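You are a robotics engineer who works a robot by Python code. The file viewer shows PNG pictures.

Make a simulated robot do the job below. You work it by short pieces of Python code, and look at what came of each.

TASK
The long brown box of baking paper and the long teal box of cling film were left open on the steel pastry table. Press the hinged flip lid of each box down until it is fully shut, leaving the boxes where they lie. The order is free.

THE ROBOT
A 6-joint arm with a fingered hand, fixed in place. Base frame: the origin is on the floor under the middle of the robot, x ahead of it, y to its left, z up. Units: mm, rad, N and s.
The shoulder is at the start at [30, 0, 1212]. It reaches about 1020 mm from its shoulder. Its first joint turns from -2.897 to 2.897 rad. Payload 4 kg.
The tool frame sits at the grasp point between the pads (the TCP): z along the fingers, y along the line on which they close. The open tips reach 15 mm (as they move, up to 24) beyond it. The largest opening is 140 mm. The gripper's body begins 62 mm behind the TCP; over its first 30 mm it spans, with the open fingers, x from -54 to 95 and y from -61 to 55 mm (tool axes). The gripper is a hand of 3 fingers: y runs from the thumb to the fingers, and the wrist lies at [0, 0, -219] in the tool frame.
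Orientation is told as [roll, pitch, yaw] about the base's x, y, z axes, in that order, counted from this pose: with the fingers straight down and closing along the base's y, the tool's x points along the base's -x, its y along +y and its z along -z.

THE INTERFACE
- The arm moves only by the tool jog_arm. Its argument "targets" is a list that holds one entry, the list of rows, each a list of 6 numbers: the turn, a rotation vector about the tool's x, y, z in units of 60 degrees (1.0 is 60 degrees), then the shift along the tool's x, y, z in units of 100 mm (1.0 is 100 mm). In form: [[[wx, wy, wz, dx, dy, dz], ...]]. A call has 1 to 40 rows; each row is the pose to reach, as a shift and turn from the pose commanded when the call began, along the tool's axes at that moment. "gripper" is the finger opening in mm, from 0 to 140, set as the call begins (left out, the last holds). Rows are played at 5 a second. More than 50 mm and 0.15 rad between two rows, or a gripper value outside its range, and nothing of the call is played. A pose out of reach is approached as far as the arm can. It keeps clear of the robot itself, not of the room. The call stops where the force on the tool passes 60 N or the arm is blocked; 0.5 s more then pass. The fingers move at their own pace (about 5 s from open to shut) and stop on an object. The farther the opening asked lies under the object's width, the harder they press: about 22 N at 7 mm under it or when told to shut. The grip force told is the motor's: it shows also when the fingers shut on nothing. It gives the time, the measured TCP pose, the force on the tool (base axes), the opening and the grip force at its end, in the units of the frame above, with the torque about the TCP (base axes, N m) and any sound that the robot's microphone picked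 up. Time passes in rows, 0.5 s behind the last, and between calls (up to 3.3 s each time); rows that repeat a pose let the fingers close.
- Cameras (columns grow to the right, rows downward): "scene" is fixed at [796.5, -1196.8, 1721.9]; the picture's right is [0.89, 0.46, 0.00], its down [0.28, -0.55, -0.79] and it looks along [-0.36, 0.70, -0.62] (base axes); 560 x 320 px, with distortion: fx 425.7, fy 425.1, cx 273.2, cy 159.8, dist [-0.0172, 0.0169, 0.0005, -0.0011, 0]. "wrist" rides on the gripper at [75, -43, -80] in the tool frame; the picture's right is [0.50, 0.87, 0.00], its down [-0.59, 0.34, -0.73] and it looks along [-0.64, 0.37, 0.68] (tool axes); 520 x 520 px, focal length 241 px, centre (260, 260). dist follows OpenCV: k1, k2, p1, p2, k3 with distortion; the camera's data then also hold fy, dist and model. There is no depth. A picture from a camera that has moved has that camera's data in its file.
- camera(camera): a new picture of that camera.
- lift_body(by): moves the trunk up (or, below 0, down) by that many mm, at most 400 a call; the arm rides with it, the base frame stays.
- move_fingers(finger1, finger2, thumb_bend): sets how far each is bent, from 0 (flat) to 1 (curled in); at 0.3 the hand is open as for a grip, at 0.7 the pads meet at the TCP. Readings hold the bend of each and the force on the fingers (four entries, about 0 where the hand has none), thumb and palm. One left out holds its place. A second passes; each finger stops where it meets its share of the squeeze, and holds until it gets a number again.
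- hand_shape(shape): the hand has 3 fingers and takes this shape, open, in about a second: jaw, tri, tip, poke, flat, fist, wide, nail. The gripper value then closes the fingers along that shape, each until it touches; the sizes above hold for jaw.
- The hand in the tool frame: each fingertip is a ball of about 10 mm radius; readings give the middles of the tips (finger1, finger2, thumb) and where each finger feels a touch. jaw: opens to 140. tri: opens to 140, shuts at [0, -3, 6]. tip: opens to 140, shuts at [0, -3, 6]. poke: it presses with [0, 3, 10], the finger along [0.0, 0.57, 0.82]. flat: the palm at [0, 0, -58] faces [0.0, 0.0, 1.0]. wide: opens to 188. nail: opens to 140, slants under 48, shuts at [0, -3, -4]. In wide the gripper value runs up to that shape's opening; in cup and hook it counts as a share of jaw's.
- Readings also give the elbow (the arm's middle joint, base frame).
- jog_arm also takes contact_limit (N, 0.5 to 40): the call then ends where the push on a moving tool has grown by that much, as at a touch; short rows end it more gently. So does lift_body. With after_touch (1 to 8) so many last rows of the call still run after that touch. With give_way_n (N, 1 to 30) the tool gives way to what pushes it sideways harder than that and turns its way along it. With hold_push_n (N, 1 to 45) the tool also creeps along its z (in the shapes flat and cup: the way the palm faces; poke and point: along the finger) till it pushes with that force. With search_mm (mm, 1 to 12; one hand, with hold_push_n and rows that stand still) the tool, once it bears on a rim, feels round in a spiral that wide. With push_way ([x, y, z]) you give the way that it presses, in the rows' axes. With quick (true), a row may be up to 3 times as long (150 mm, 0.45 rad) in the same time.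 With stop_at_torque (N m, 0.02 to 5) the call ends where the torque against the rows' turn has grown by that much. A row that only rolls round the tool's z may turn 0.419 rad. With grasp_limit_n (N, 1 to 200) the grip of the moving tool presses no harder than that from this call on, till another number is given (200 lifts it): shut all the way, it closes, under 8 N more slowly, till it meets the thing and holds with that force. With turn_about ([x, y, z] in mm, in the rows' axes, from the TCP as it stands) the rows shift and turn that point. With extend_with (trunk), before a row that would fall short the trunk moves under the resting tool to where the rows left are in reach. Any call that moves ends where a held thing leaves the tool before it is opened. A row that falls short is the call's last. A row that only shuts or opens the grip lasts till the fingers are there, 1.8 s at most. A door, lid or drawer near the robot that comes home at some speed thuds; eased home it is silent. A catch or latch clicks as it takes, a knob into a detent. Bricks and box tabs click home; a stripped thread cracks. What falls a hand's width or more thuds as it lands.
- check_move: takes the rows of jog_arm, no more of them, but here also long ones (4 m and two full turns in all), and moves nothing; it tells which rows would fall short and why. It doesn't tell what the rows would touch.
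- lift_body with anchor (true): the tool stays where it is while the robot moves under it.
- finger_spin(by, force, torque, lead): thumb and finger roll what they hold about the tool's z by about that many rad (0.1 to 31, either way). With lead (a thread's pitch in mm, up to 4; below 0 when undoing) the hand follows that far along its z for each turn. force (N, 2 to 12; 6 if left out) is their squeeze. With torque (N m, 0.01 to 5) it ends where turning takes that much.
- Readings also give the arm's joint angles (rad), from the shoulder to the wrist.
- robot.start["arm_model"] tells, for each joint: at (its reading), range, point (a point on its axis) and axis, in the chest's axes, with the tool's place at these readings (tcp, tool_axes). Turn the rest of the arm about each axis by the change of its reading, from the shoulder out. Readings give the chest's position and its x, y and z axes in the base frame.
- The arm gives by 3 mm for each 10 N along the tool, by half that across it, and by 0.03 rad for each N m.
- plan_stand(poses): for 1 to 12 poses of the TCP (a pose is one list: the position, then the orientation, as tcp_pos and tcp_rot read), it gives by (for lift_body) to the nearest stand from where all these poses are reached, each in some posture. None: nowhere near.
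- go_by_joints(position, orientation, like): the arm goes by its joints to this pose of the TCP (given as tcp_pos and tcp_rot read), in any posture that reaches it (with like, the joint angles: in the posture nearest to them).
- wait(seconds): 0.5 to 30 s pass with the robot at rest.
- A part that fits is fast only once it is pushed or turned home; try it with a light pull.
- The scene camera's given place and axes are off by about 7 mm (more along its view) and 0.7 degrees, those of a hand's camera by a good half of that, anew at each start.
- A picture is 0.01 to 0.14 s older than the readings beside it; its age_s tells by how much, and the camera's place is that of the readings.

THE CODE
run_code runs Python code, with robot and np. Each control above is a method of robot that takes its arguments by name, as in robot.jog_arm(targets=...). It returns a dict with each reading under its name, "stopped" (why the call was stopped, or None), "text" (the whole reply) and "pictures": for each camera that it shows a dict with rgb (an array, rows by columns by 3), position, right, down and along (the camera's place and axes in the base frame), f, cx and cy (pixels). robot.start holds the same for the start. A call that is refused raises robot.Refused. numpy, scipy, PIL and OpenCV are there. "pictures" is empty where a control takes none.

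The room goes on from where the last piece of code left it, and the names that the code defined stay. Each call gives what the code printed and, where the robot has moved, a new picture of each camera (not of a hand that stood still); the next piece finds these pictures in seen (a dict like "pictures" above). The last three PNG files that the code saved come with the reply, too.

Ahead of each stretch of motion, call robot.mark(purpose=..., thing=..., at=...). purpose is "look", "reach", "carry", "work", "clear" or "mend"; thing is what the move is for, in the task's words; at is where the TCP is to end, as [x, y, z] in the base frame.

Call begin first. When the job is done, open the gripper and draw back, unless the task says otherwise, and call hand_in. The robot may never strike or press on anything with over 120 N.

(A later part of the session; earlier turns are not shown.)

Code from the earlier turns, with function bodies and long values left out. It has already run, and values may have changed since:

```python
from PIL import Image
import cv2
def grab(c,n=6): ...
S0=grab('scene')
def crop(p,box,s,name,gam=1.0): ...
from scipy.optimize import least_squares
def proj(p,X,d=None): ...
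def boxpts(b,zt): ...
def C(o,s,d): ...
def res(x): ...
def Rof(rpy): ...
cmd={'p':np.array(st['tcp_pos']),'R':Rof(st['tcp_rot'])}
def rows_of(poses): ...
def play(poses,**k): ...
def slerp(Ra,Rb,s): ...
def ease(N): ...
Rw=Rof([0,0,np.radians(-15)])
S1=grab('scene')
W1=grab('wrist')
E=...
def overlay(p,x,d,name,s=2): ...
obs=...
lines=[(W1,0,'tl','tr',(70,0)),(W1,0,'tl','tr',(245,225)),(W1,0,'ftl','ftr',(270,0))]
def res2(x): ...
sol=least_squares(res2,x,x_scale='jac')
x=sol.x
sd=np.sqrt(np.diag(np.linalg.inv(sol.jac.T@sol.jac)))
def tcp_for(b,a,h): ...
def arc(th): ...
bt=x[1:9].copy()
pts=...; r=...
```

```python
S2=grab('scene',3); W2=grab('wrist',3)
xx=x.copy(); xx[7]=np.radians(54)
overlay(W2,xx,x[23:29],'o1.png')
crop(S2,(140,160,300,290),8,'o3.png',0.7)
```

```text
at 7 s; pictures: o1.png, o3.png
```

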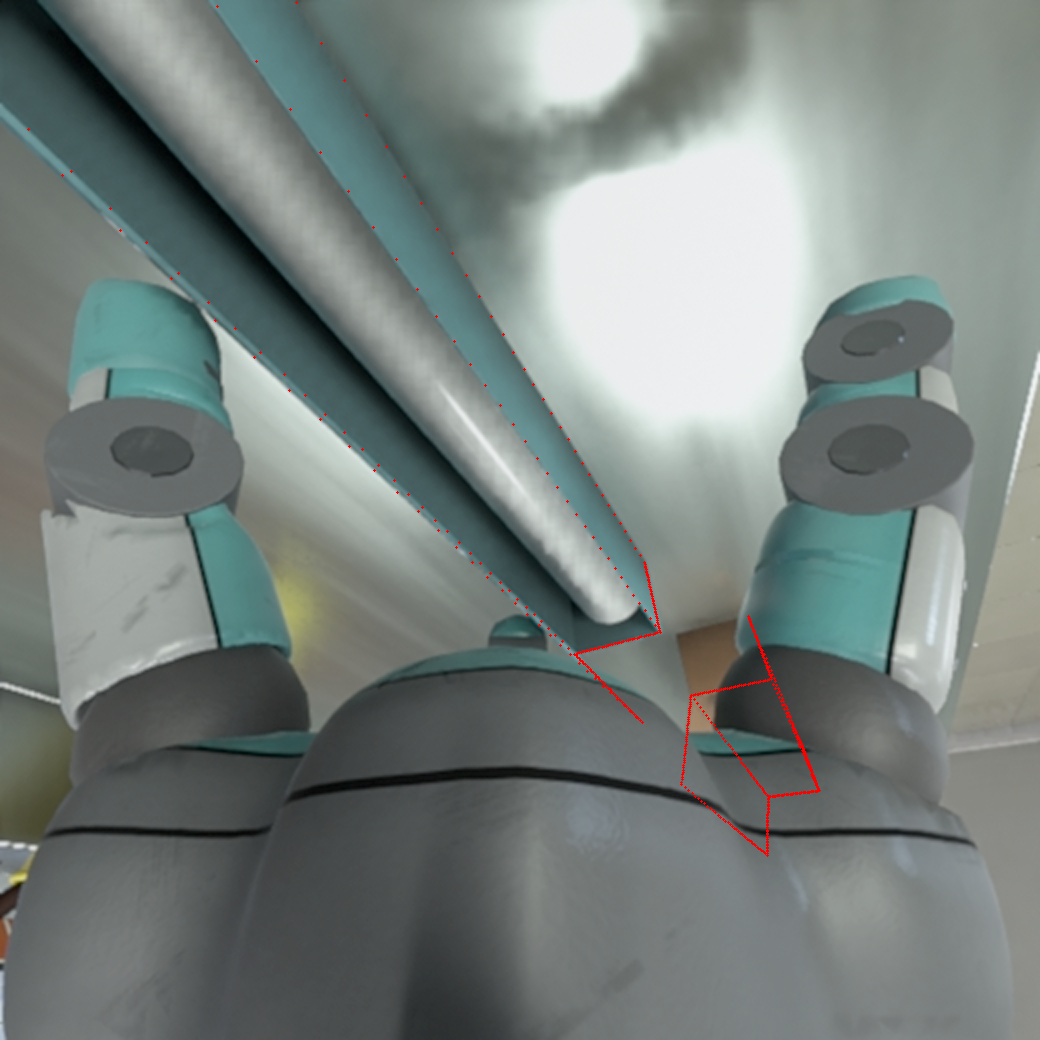

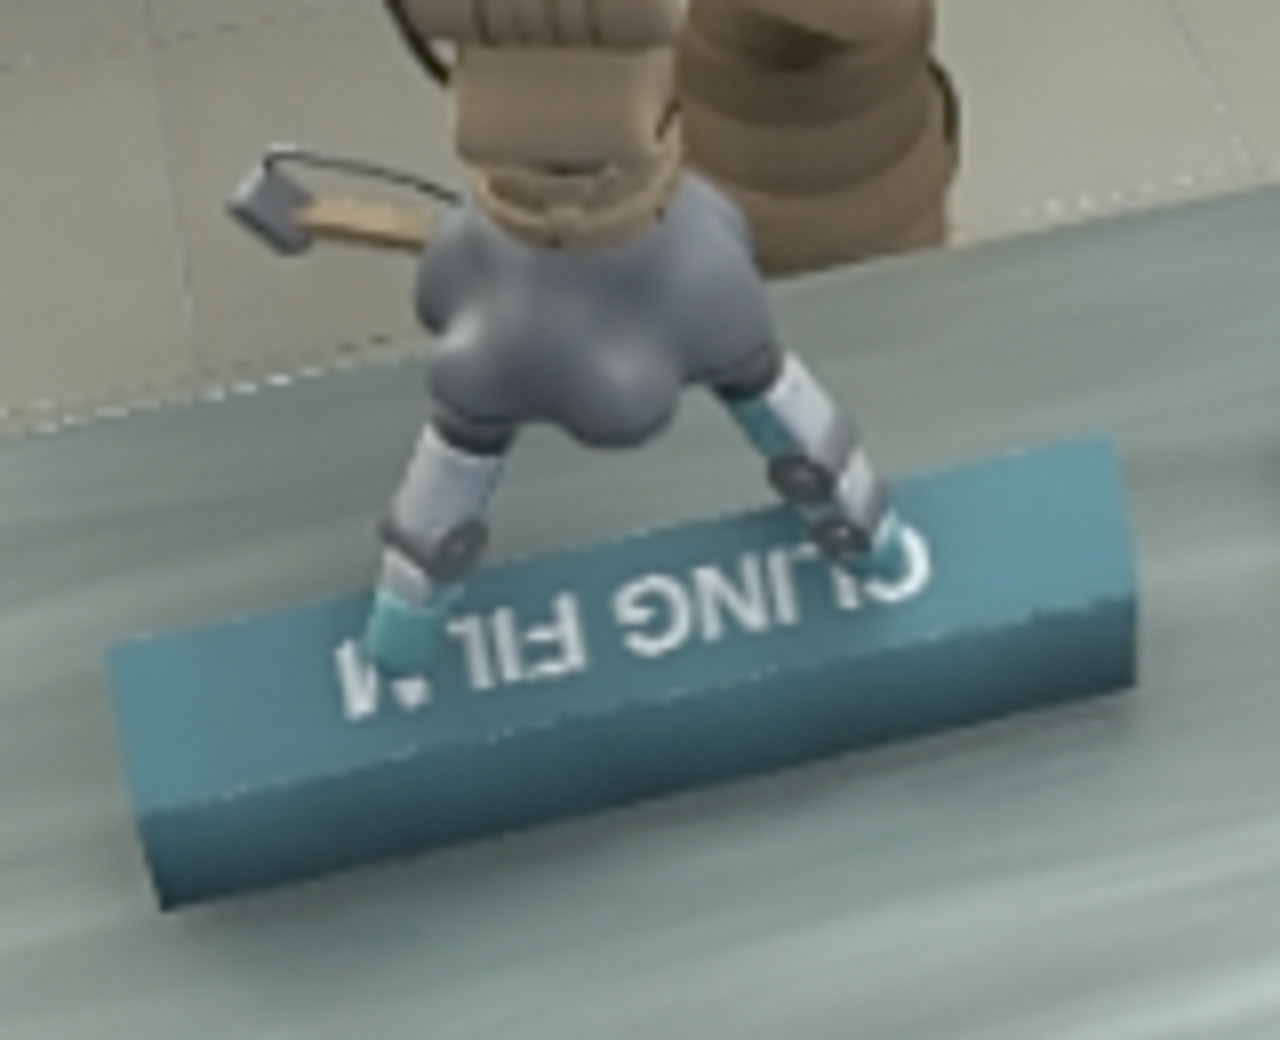

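```python
pts=[arc(t) for t in (48,42,36,30,24,18,13,9,6)]+[(-35,h) for h in np.arange(14,1,-1.5)]
robot.mark(purpose='work',thing='flip lid of the teal box of cling film',at=tcp_for(bt,-35,10).tolist())
r=play([(tcp_for(bt,*q),Rw) for q in pts],contact_limit=8)
```

```text
clock: 10.4
tcp_pos: [317.1, -601.0, 932.5]
tcp_rot: [-0.002, 0.0, -0.257]
wrist_force: [0.4, -0.2, 3.9]
torque: [0.01, -0.18, -0.01]
gripper_width: 139.9
finger_force: 0.1
shape: jaw
bend: [0.3, 0.29, 0.3]
finger forces: [0.0, 2.5, 0.0, 0.0, 1.0, 0.0]
fingertips: [[69.7, 40.0, 6.0], [-70.1, 39.6, 5.6], [0.4, -81.0, 4.3]]
touch: [-, [-70.3, 39.7, 13.7], [0.0, -81.2, 14.6]]
joint angles: [1.124, 1.086, 0.0, 2.327, -0.002, 1.569, -2.438]
elbow: [168.9, -291.3, 1382.8]
joints allow a turn about the tool's z of: [5.411, -0.524]
trunk travel left (down, up): [-211.0, 379.0]
chest position: [0.4, -0.1, 1212.0]
chest axes: [[1.0, 0.0, 0.0001], [0.0, 1.0, -0.0001], [-0.0001, 0.0001, 1.0]]
heard: thud
stopped in row 14: the force on the tool changed by as much as was asked; the commanded pose now lies on the row's line, as far along as the tool got
at 10 s; pictures: scene, wrist
```

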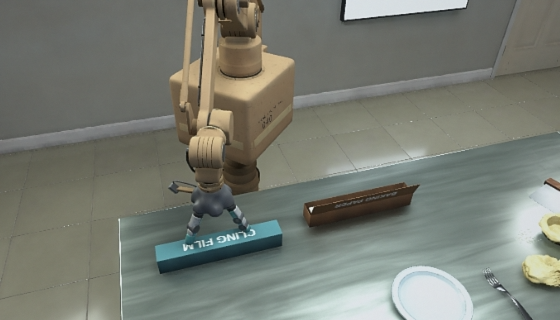

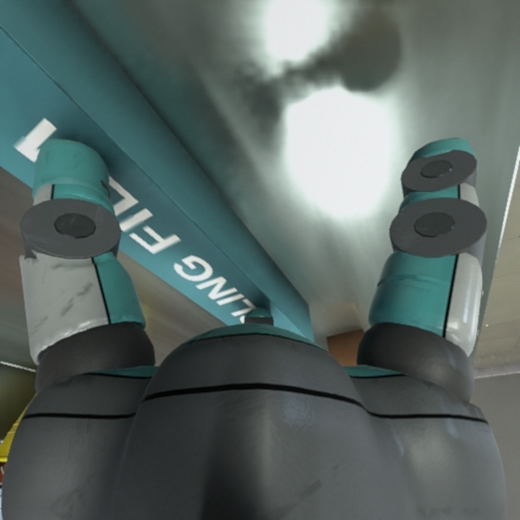

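```python
S3=grab('scene',5); W3=grab('wrist',5)
xx=x.copy(); xx[7]=0; xx[8]=48.2
overlay(W3,xx,x[23:29],'o1.png')
crop(W3,(0,0,180,180),6,'o2.png',0.6)
crop(W3,(220,240,340,360),9,'o3.png',0.6)
```

```text
at 10 s; pictures: o1.png, o2.png, o3.png
```

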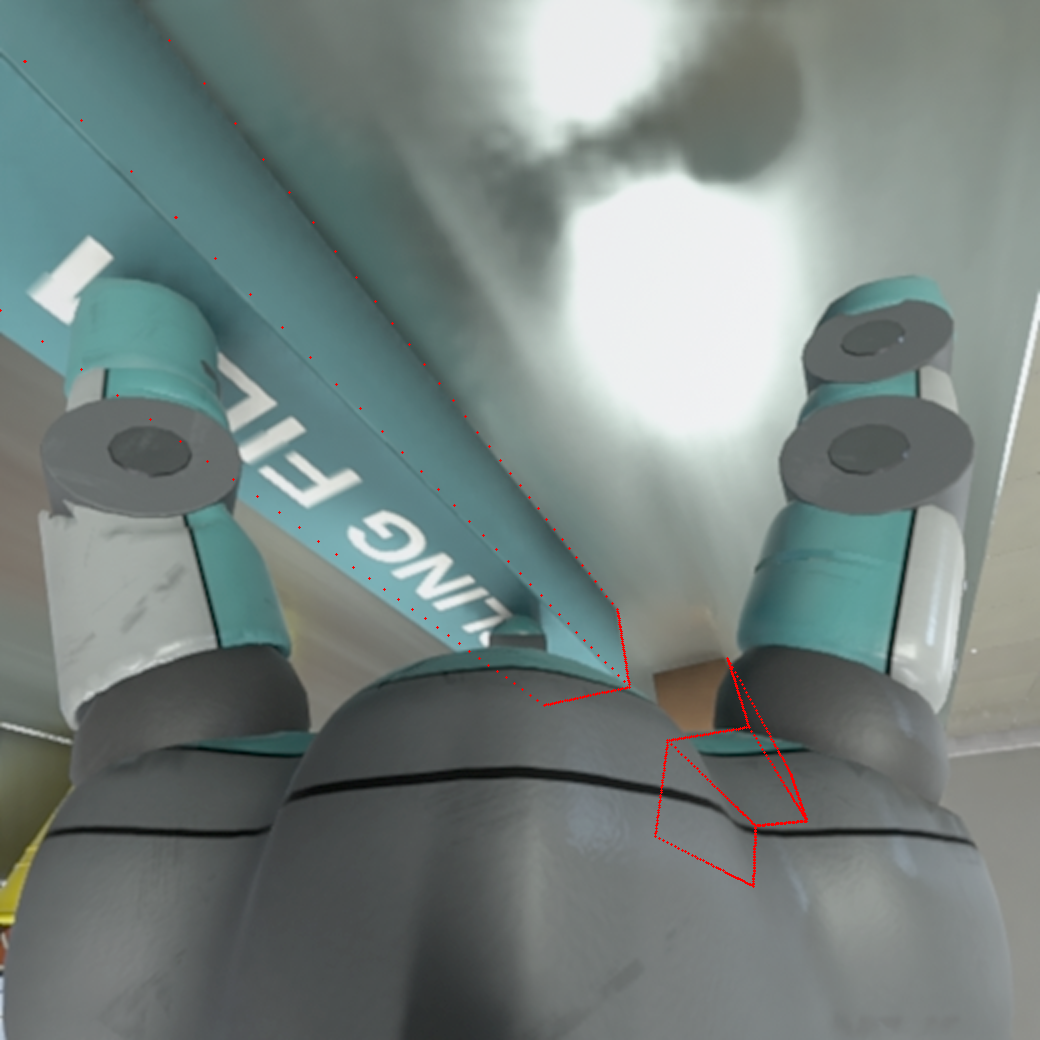

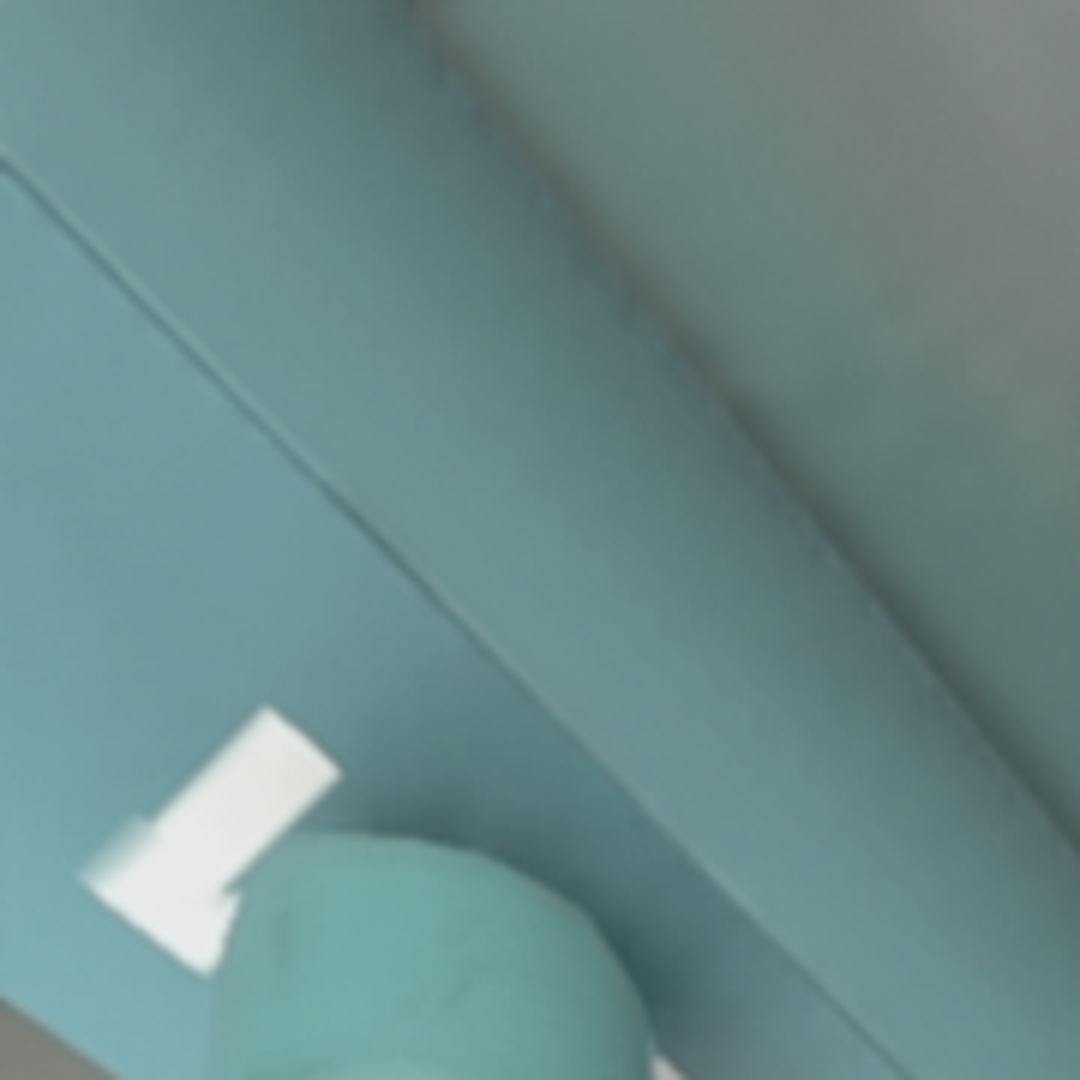

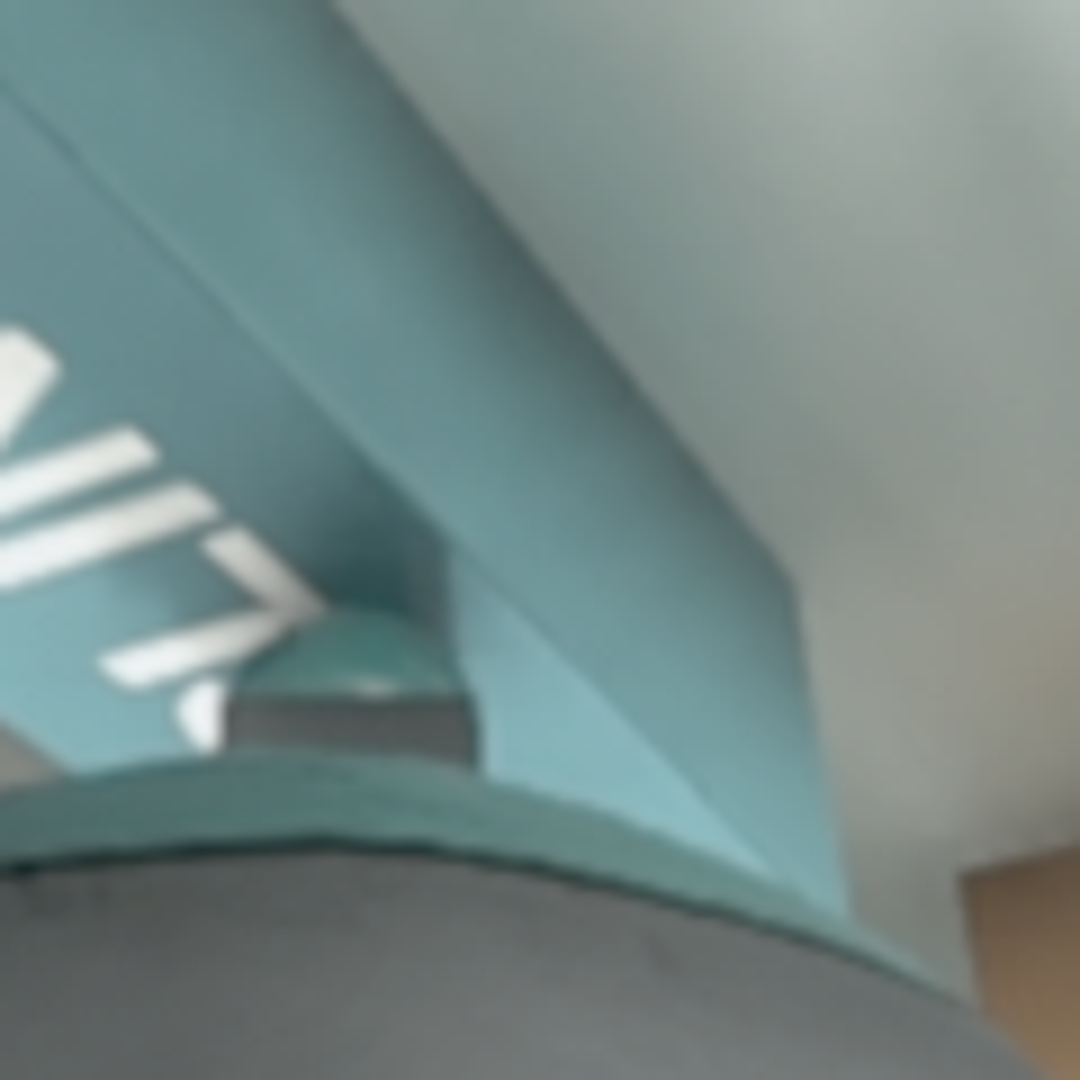

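```python
bb=x[9:17].copy()
p0=cmd['p'].copy(); gb=tcp_for(bb,41,80); dirn=gb-p0; dirn[2]=0; dirn/=np.linalg.norm(dirn)
P=[p0+dirn*d+[0,0,h] for d,h in((0,5),(1,15),(5,28),(12,38))]
robot.mark(purpose='clear',thing='flip lid of the teal box of cling film',at=P[-1].tolist())
r=play([(p,Rw) for p in P])
W4=grab('wrist',4); crop(W4,(0,0,360,360),3,'o2.png',0.7)
```

```text
clock: 11.6
tcp_pos: [327.2, -596.6, 969.6]
tcp_rot: [-0.001, 0.001, -0.265]
wrist_force: [0.3, 0.3, -0.3]
torque: [-0.02, 0.0, 0.0]
gripper_width: 139.8
finger_force: 0.1
shape: jaw
bend: [0.3, 0.29, 0.3]
finger forces: [0.1, 0.1, 0.0, 0.1, 0.0, 0.0]
fingertips: [[69.7, 40.0, 6.0], [-70.1, 39.6, 5.6], [0.0, -80.1, 6.2]]
joint angles: [1.107, 1.011, 0.0, 2.272, -0.002, 1.569, -2.41]
elbow: [167.6, -275.5, 1406.6]
joints allow a turn about the tool's z of: [5.411, -0.524]
trunk travel left (down, up): [-211.0, 379.0]
chest position: [0.8, -0.2, 1212.0]
chest axes: [[1.0, 0.0, -0.0002], [0.0, 1.0, 0.0], [0.0002, 0.0, 1.0]]
at 12 s; pictures: scene, wrist, o2.png
```

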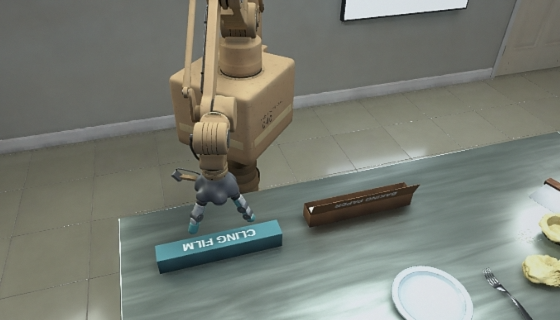

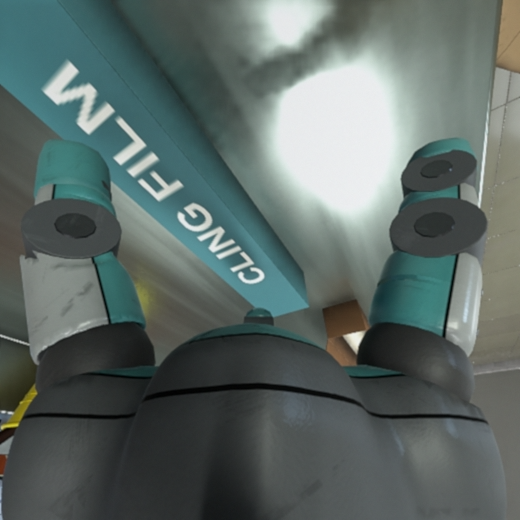

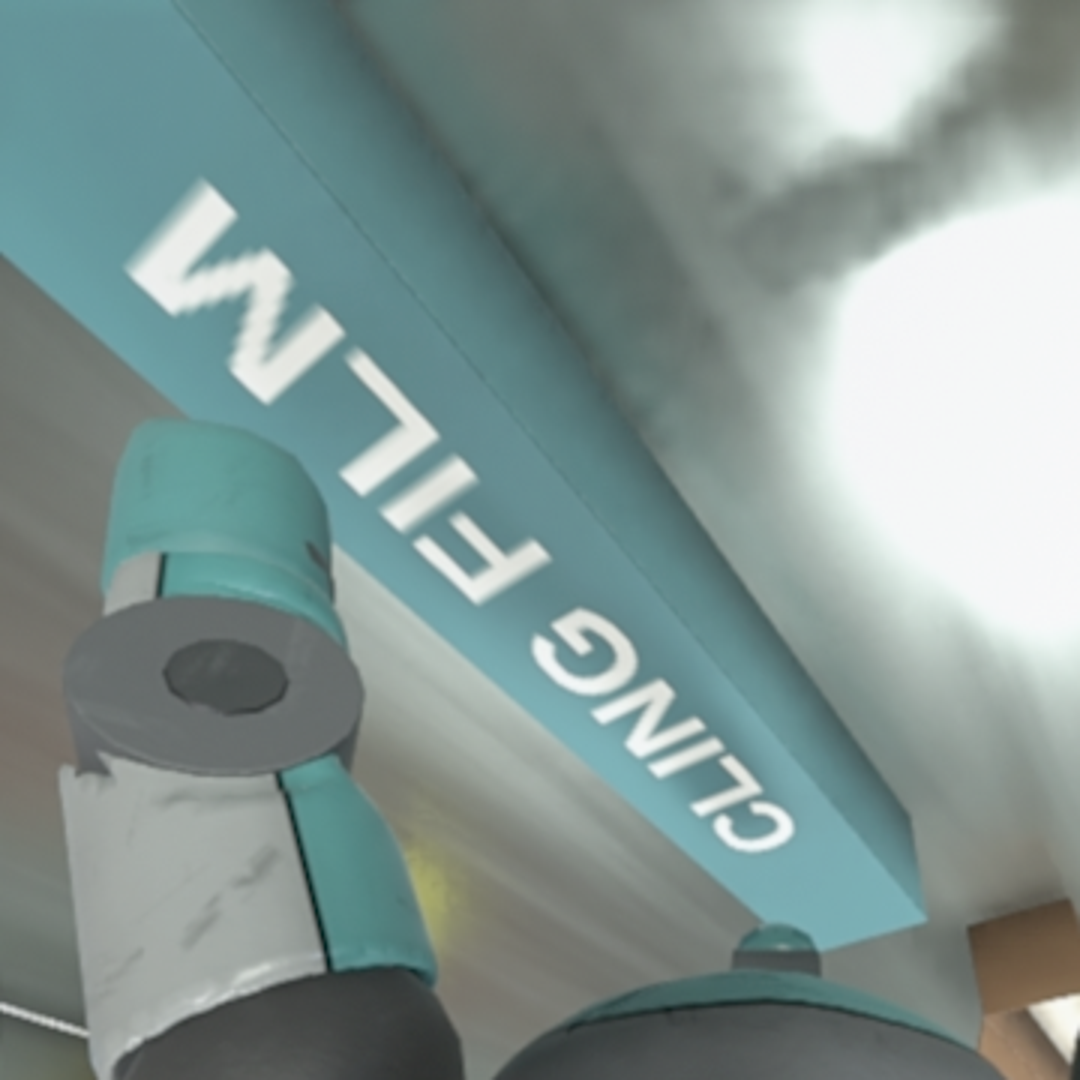

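```python
p0=cmd['p'].copy(); gb=tcp_for(bb,41,76)
c1=p0+0.25*(gb-p0); c1[2]=1015; c2=p0+0.9*(gb-p0); c2[2]=1020
P=[(1-s)**3*p0+3*s*(1-s)**2*c1+3*s*s*(1-s)*c2+s**3*gb for s in ease(16)]
print(np.linalg.norm(np.diff([p0]+P,axis=0),axis=1))
robot.mark(purpose='reach',thing='flip lid of the brown box of baking paper',at=gb.tolist())
r=play([(p,Rw) for p in P])
W5=grab('wrist',4); overlay(W5,xx,x[23:29],'o1.png')
```

```text
[ 3.67  10.876 18.297 26.    33.483 39.874 44.213 45.745 44.134 39.575 32.783 24.86  17.046 10.389  5.373  1.661]
clock: 15.4
tcp_pos: [628.6, -343.8, 990.9]
tcp_rot: [-0.001, -0.001, -0.265]
wrist_force: [0.5, -0.1, -0.1]
torque: [-0.02, 0.01, 0.0]
gripper_width: 139.6
finger_force: 0.0
shape: jaw
bend: [0.3, 0.29, 0.3]
finger forces: [0.0, 0.0, 0.1, 0.0, 0.1, 0.0]
fingertips: [[69.7, 40.0, 6.0], [-70.1, 39.6, 5.6], [0.0, -80.1, 6.2]]
joint angles: [0.522, 1.031, 0.0, 2.164, -0.002, 1.571, -1.826]
elbow: [299.4, -155.4, 1398.6]
joints allow a turn about the tool's z of: [4.712, -1.047]
trunk travel left (down, up): [-211.0, 379.0]
chest position: [0.9, -0.3, 1212.0]
chest axes: [[1.0, 0.0, -0.0003], [0.0, 1.0, 0.0001], [0.0003, -0.0001, 1.0]]
at 15 s; pictures: scene, wrist, o1.png
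```

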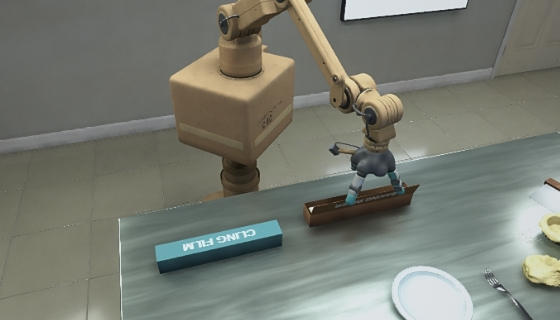

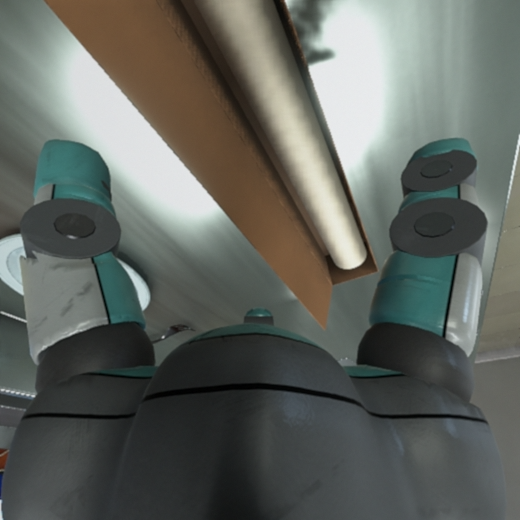

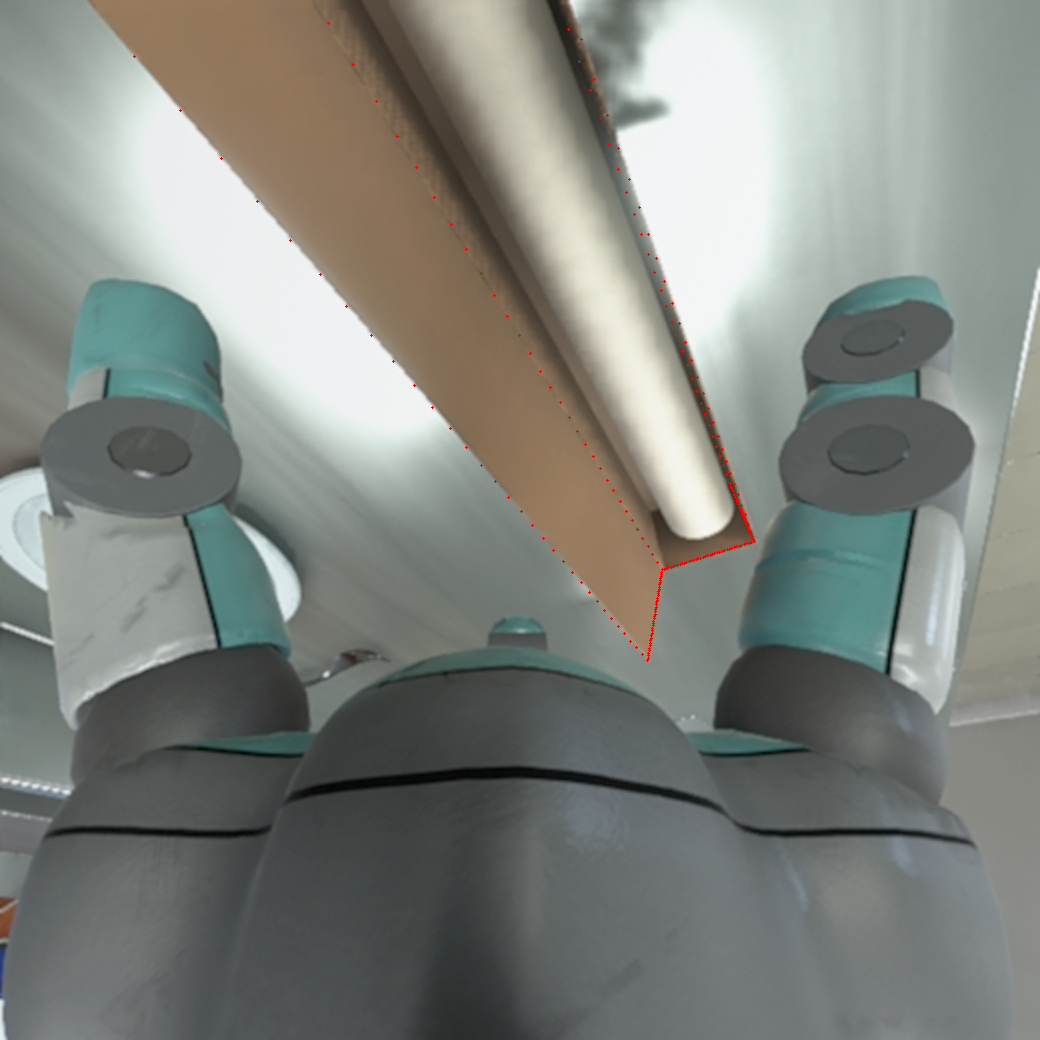

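```python
pts=[(41,69),(41,57),(39,46),(35,41)]
robot.mark(purpose='reach',thing='flip lid of the brown box of baking paper',at=tcp_for(bb,*pts[-1]).tolist())
r=play([(tcp_for(bb,*q),Rw) for q in pts])
if not r['stopped'] and np.linalg.norm(r['wrist_force'])<2:
    pts=[(a,40.5) for a in (31,26.5,22,17)]+[arc(t) for t in np.arange(90,17,-6)]
    pts=[(a-0.5,h+1.5) for a,h in pts]+[(-33.7,21.7),(-35,19.7),(-35.7,18.2)]+[(-36,h) for h in np.arange(17,5,-1.0)]
    robot.mark(purpose='work',thing='flip lid of the brown box of baking paper',at=tcp_for(bb,-36,14).tolist())
    r=play([(tcp_for(bb,*q),Rw) for q in pts],contact_limit=8)
W6=grab('wrist',4); crop(W6,(0,0,360,360),3,'o2.png',0.7)
```

```text
clock: 16.6
tcp_pos: [626.6, -339.8, 956.2]
tcp_rot: [-0.001, -0.001, -0.265]
wrist_force: [0.3, -0.5, -0.3]
torque: [-0.03, 0.01, 0.03]
gripper_width: 139.6
finger_force: 0.0
shape: jaw
bend: [0.3, 0.29, 0.3]
finger forces: [0.0, 0.1, 0.0, 0.0, 0.1, 0.1]
fingertips: [[69.7, 40.0, 6.0], [-70.1, 39.6, 5.6], [0.0, -80.1, 6.2]]
joint angles: [0.518, 1.082, 0.0, 2.234, -0.002, 1.569, -1.824]
elbow: [310.7, -158.3, 1381.8]
joints allow a turn about the tool's z of: [4.712, -1.047]
trunk travel left (down, up): [-211.0, 379.0]
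chest position: [0.8, -0.2, 1212.0]
chest axes: [[1.0, 0.0, -0.0003], [0.0, 1.0, 0.0], [0.0003, 0.0, 1.0]]
clock: 22.6
tcp_pos: [577.0, -289.6, 931.1]
tcp_rot: [-0.007, -0.006, -0.268]
wrist_force: [0.9, -0.8, 4.9]
torque: [-0.07, -0.1, -0.02]
gripper_width: 139.5
finger_force: 0.0
shape: jaw
bend: [0.3, 0.3, 0.3]
finger forces: [0.0, 2.3, 0.0, 0.0, 2.2, 0.0]
fingertips: [[69.7, 40.0, 6.0], [-70.0, 39.7, 4.7], [-0.4, -81.0, 5.2]]
touch: [-, [-70.1, 41.6, 14.2], [-0.7, -80.8, 13.4]]
joint angles: [0.485, 0.993, 0.0, 2.457, -0.005, 1.564, -1.789]
elbow: [296.6, -139.8, 1410.7]
joints allow a turn about the tool's z of: [4.712, -1.222]
trunk travel left (down, up): [-211.0, 379.0]
chest position: [0.5, -0.1, 1212.0]
chest axes: [[1.0, -0.0001, 0.0], [0.0001, 1.0, -0.0001], [0.0, 0.0001, 1.0]]
heard: thud
stopped in row 28: the force on the tool changed by as much as was asked; the commanded pose now lies on the row's line, as far along as the tool got
at 23 s; pictures: scene, wrist, o2.png
```

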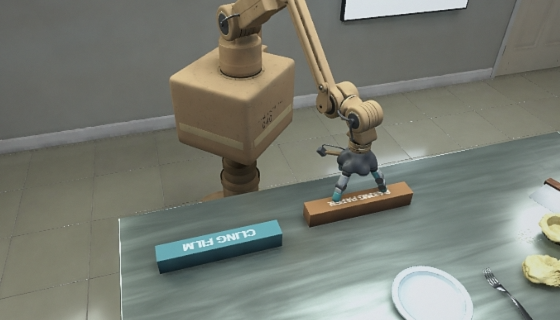

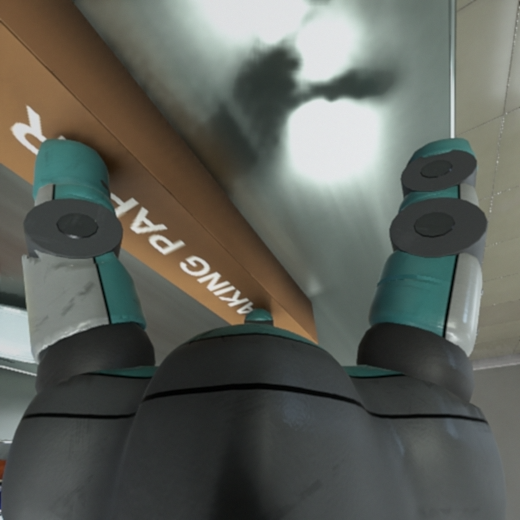

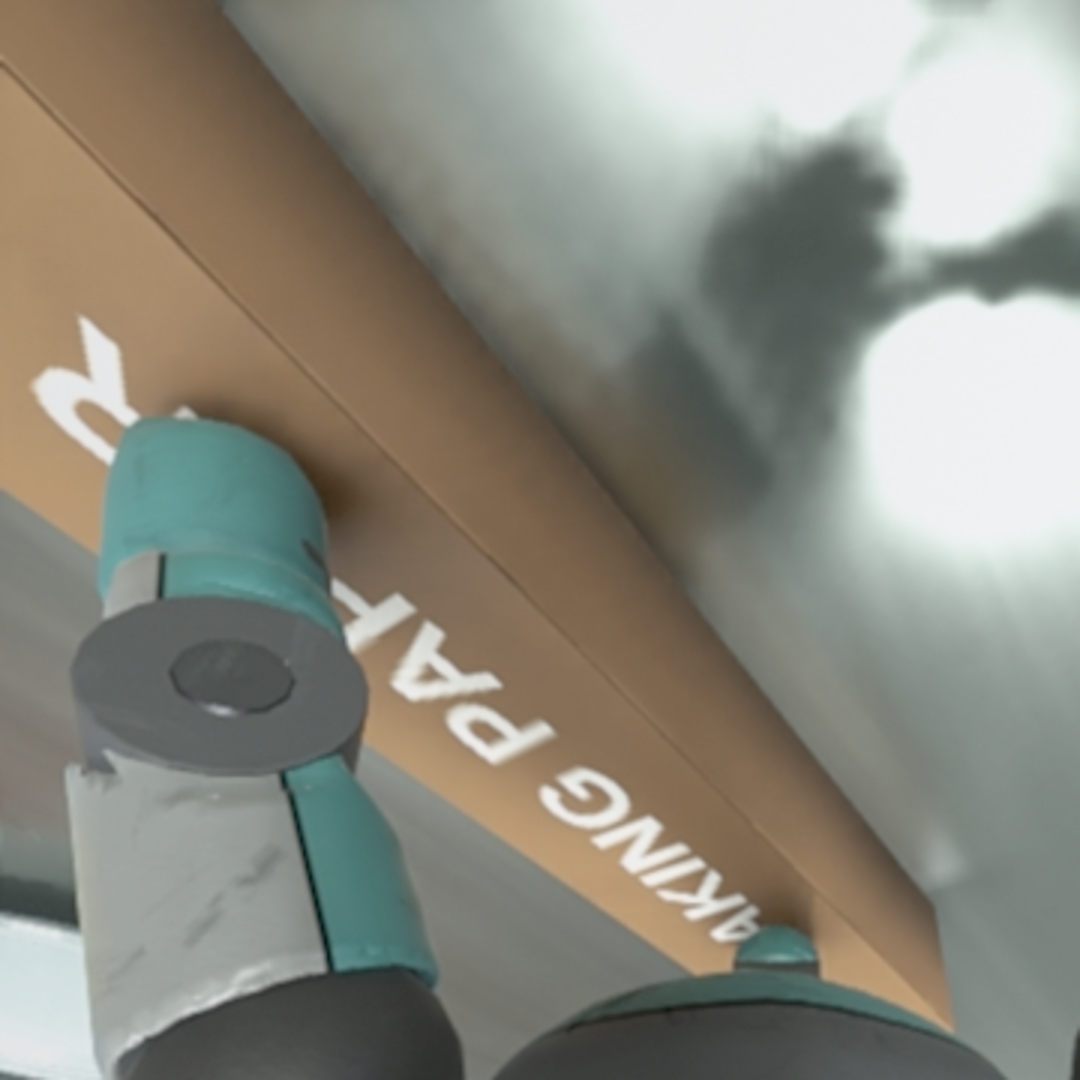

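```python
p0=cmd['p'].copy()
P=[p0+np.array([-45*s*s,25*s*s,150*s]) for s in ease(8)]
robot.mark(purpose='clear',thing='flip lid of the brown box of baking paper',at=P[-1].tolist())
r=play([(p,Rw) for p in P])
W7=grab('wrist',4); S7=grab('scene',6)
crop(W7,(60,0,380,300),3,'o2.png',0.7)
crop(S7,(140,160,440,290),5,'o3.png',0.8)
crop(S0,(140,160,440,290),5,'o4.png',0.8)
```

```text
clock: 24.7
tcp_pos: [530.5, -267.1, 1080.7]
tcp_rot: [0.007, 0.005, -0.26]
wrist_force: [0.5, 0.3, -0.1]
torque: [0.0, 0.0, 0.0]
gripper_width: 138.9
finger_force: 0.1
shape: jaw
bend: [0.3, 0.29, 0.31]
finger forces: [0.0, 0.0, 0.1, 0.0, 0.1, 0.0]
fingertips: [[69.7, 40.0, 6.0], [-69.9, 40.4, 5.3], [0.0, -80.4, 4.9]]
joint angles: [0.49, 0.607, 0.0, 2.25, 0.005, 1.578, -1.803]
elbow: [212.9, -97.3, 1509.9]
joints allow a turn about the tool's z of: [4.712, -1.222]
trunk travel left (down, up): [-211.0, 379.0]
chest position: [0.8, -0.4, 1212.0]
chest axes: [[1.0, 0.0, -0.0003], [0.0, 1.0, 0.0001], [0.0003, -0.0001, 1.0]]
at 25 s; pictures: scene, wrist, o2.png, o3.png, o4.png
```

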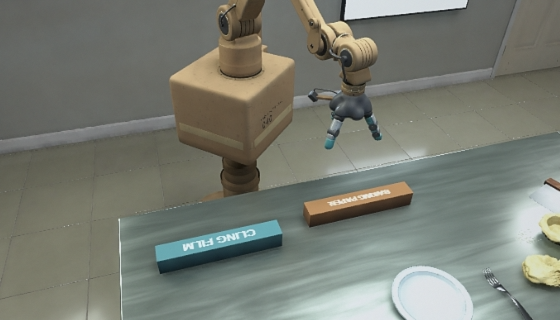

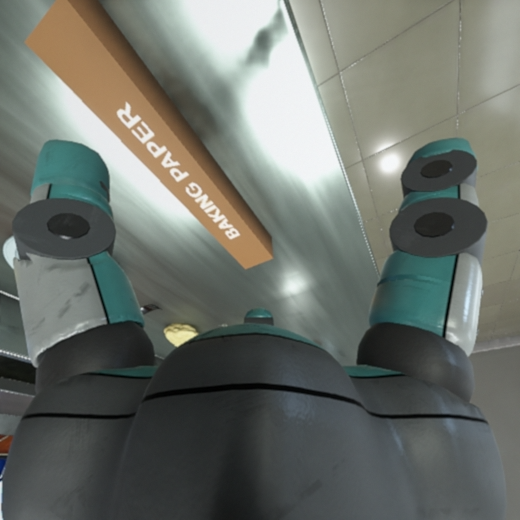

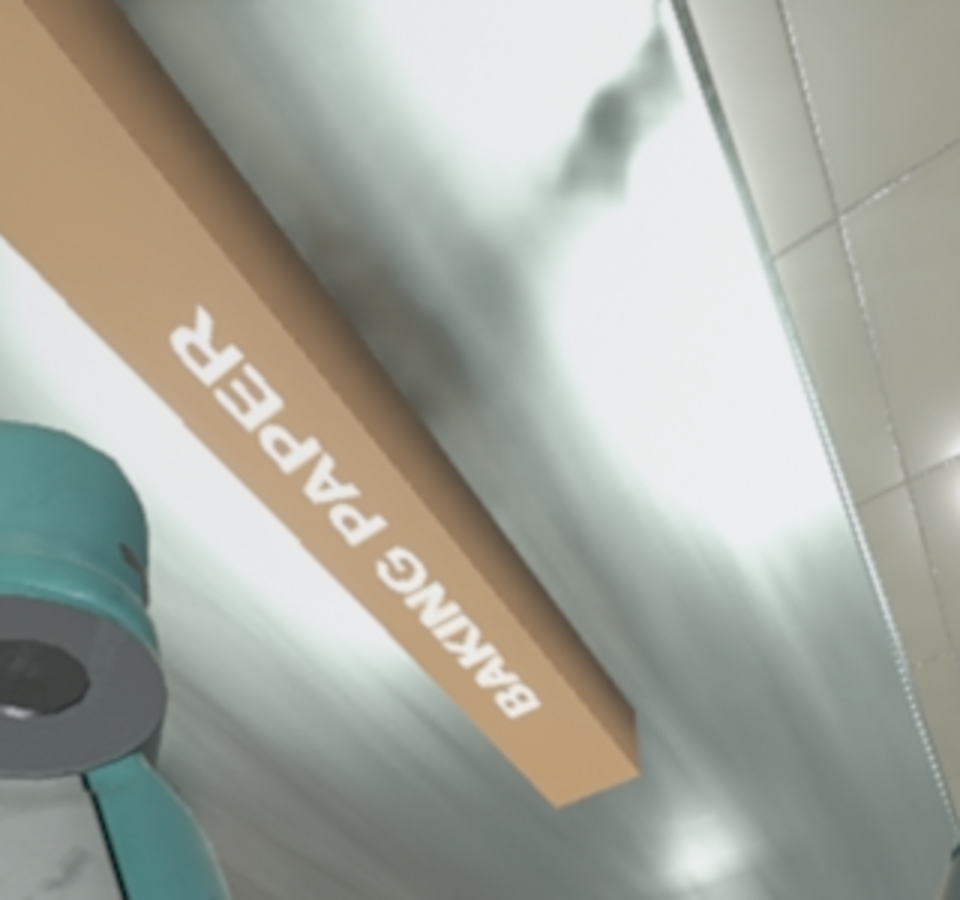

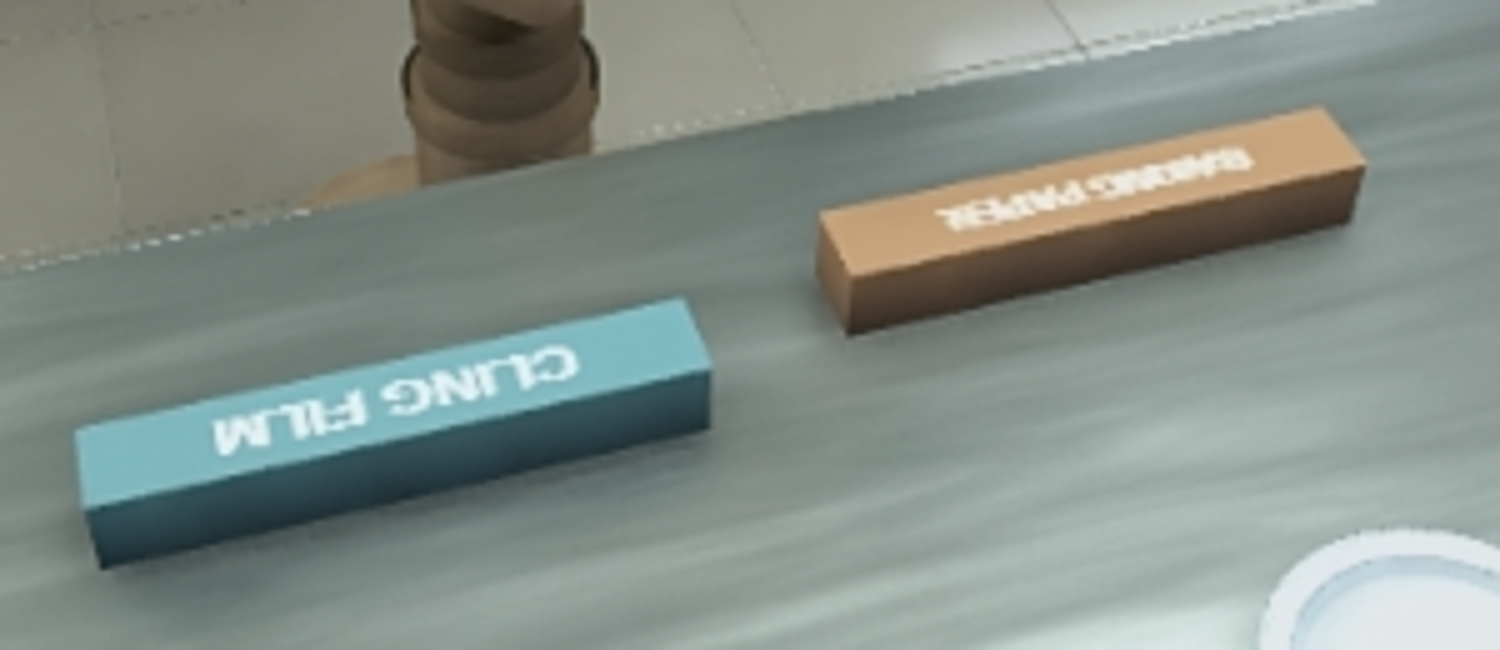

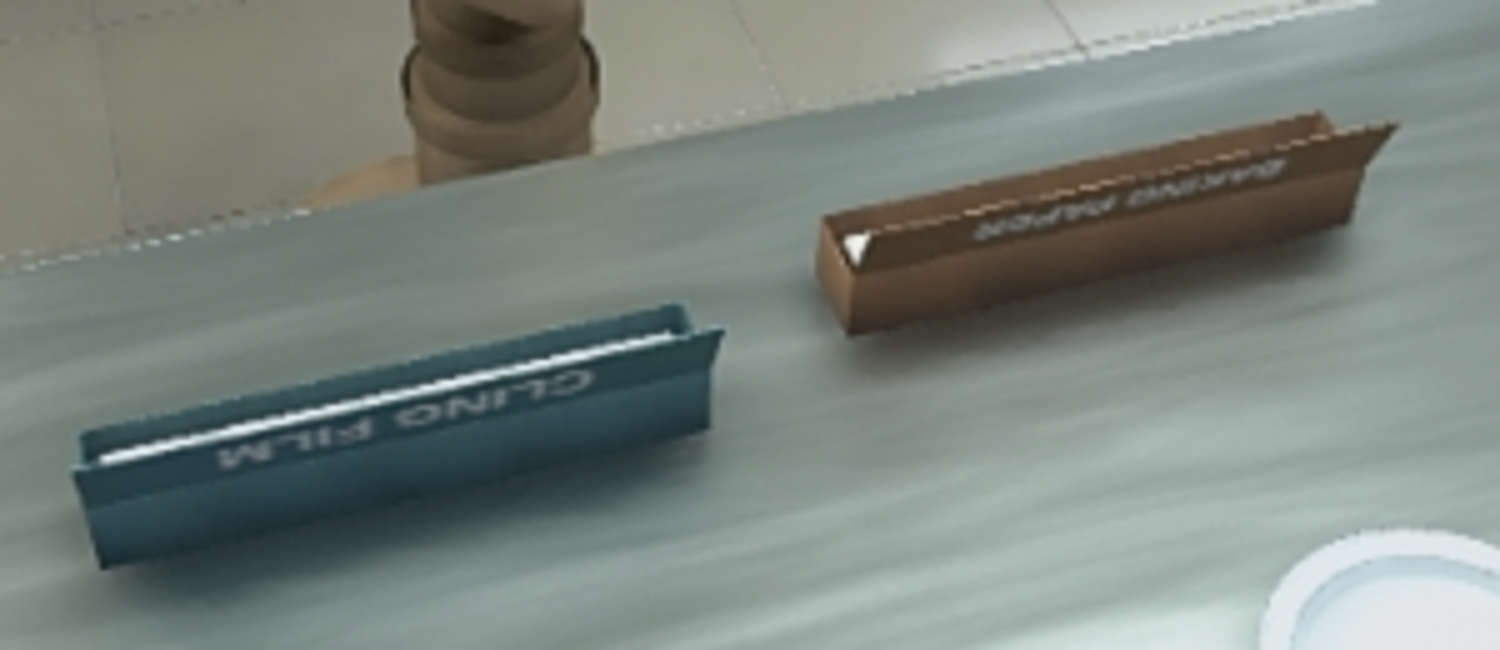

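Request:
hand_in()

```text
Handed in.
```

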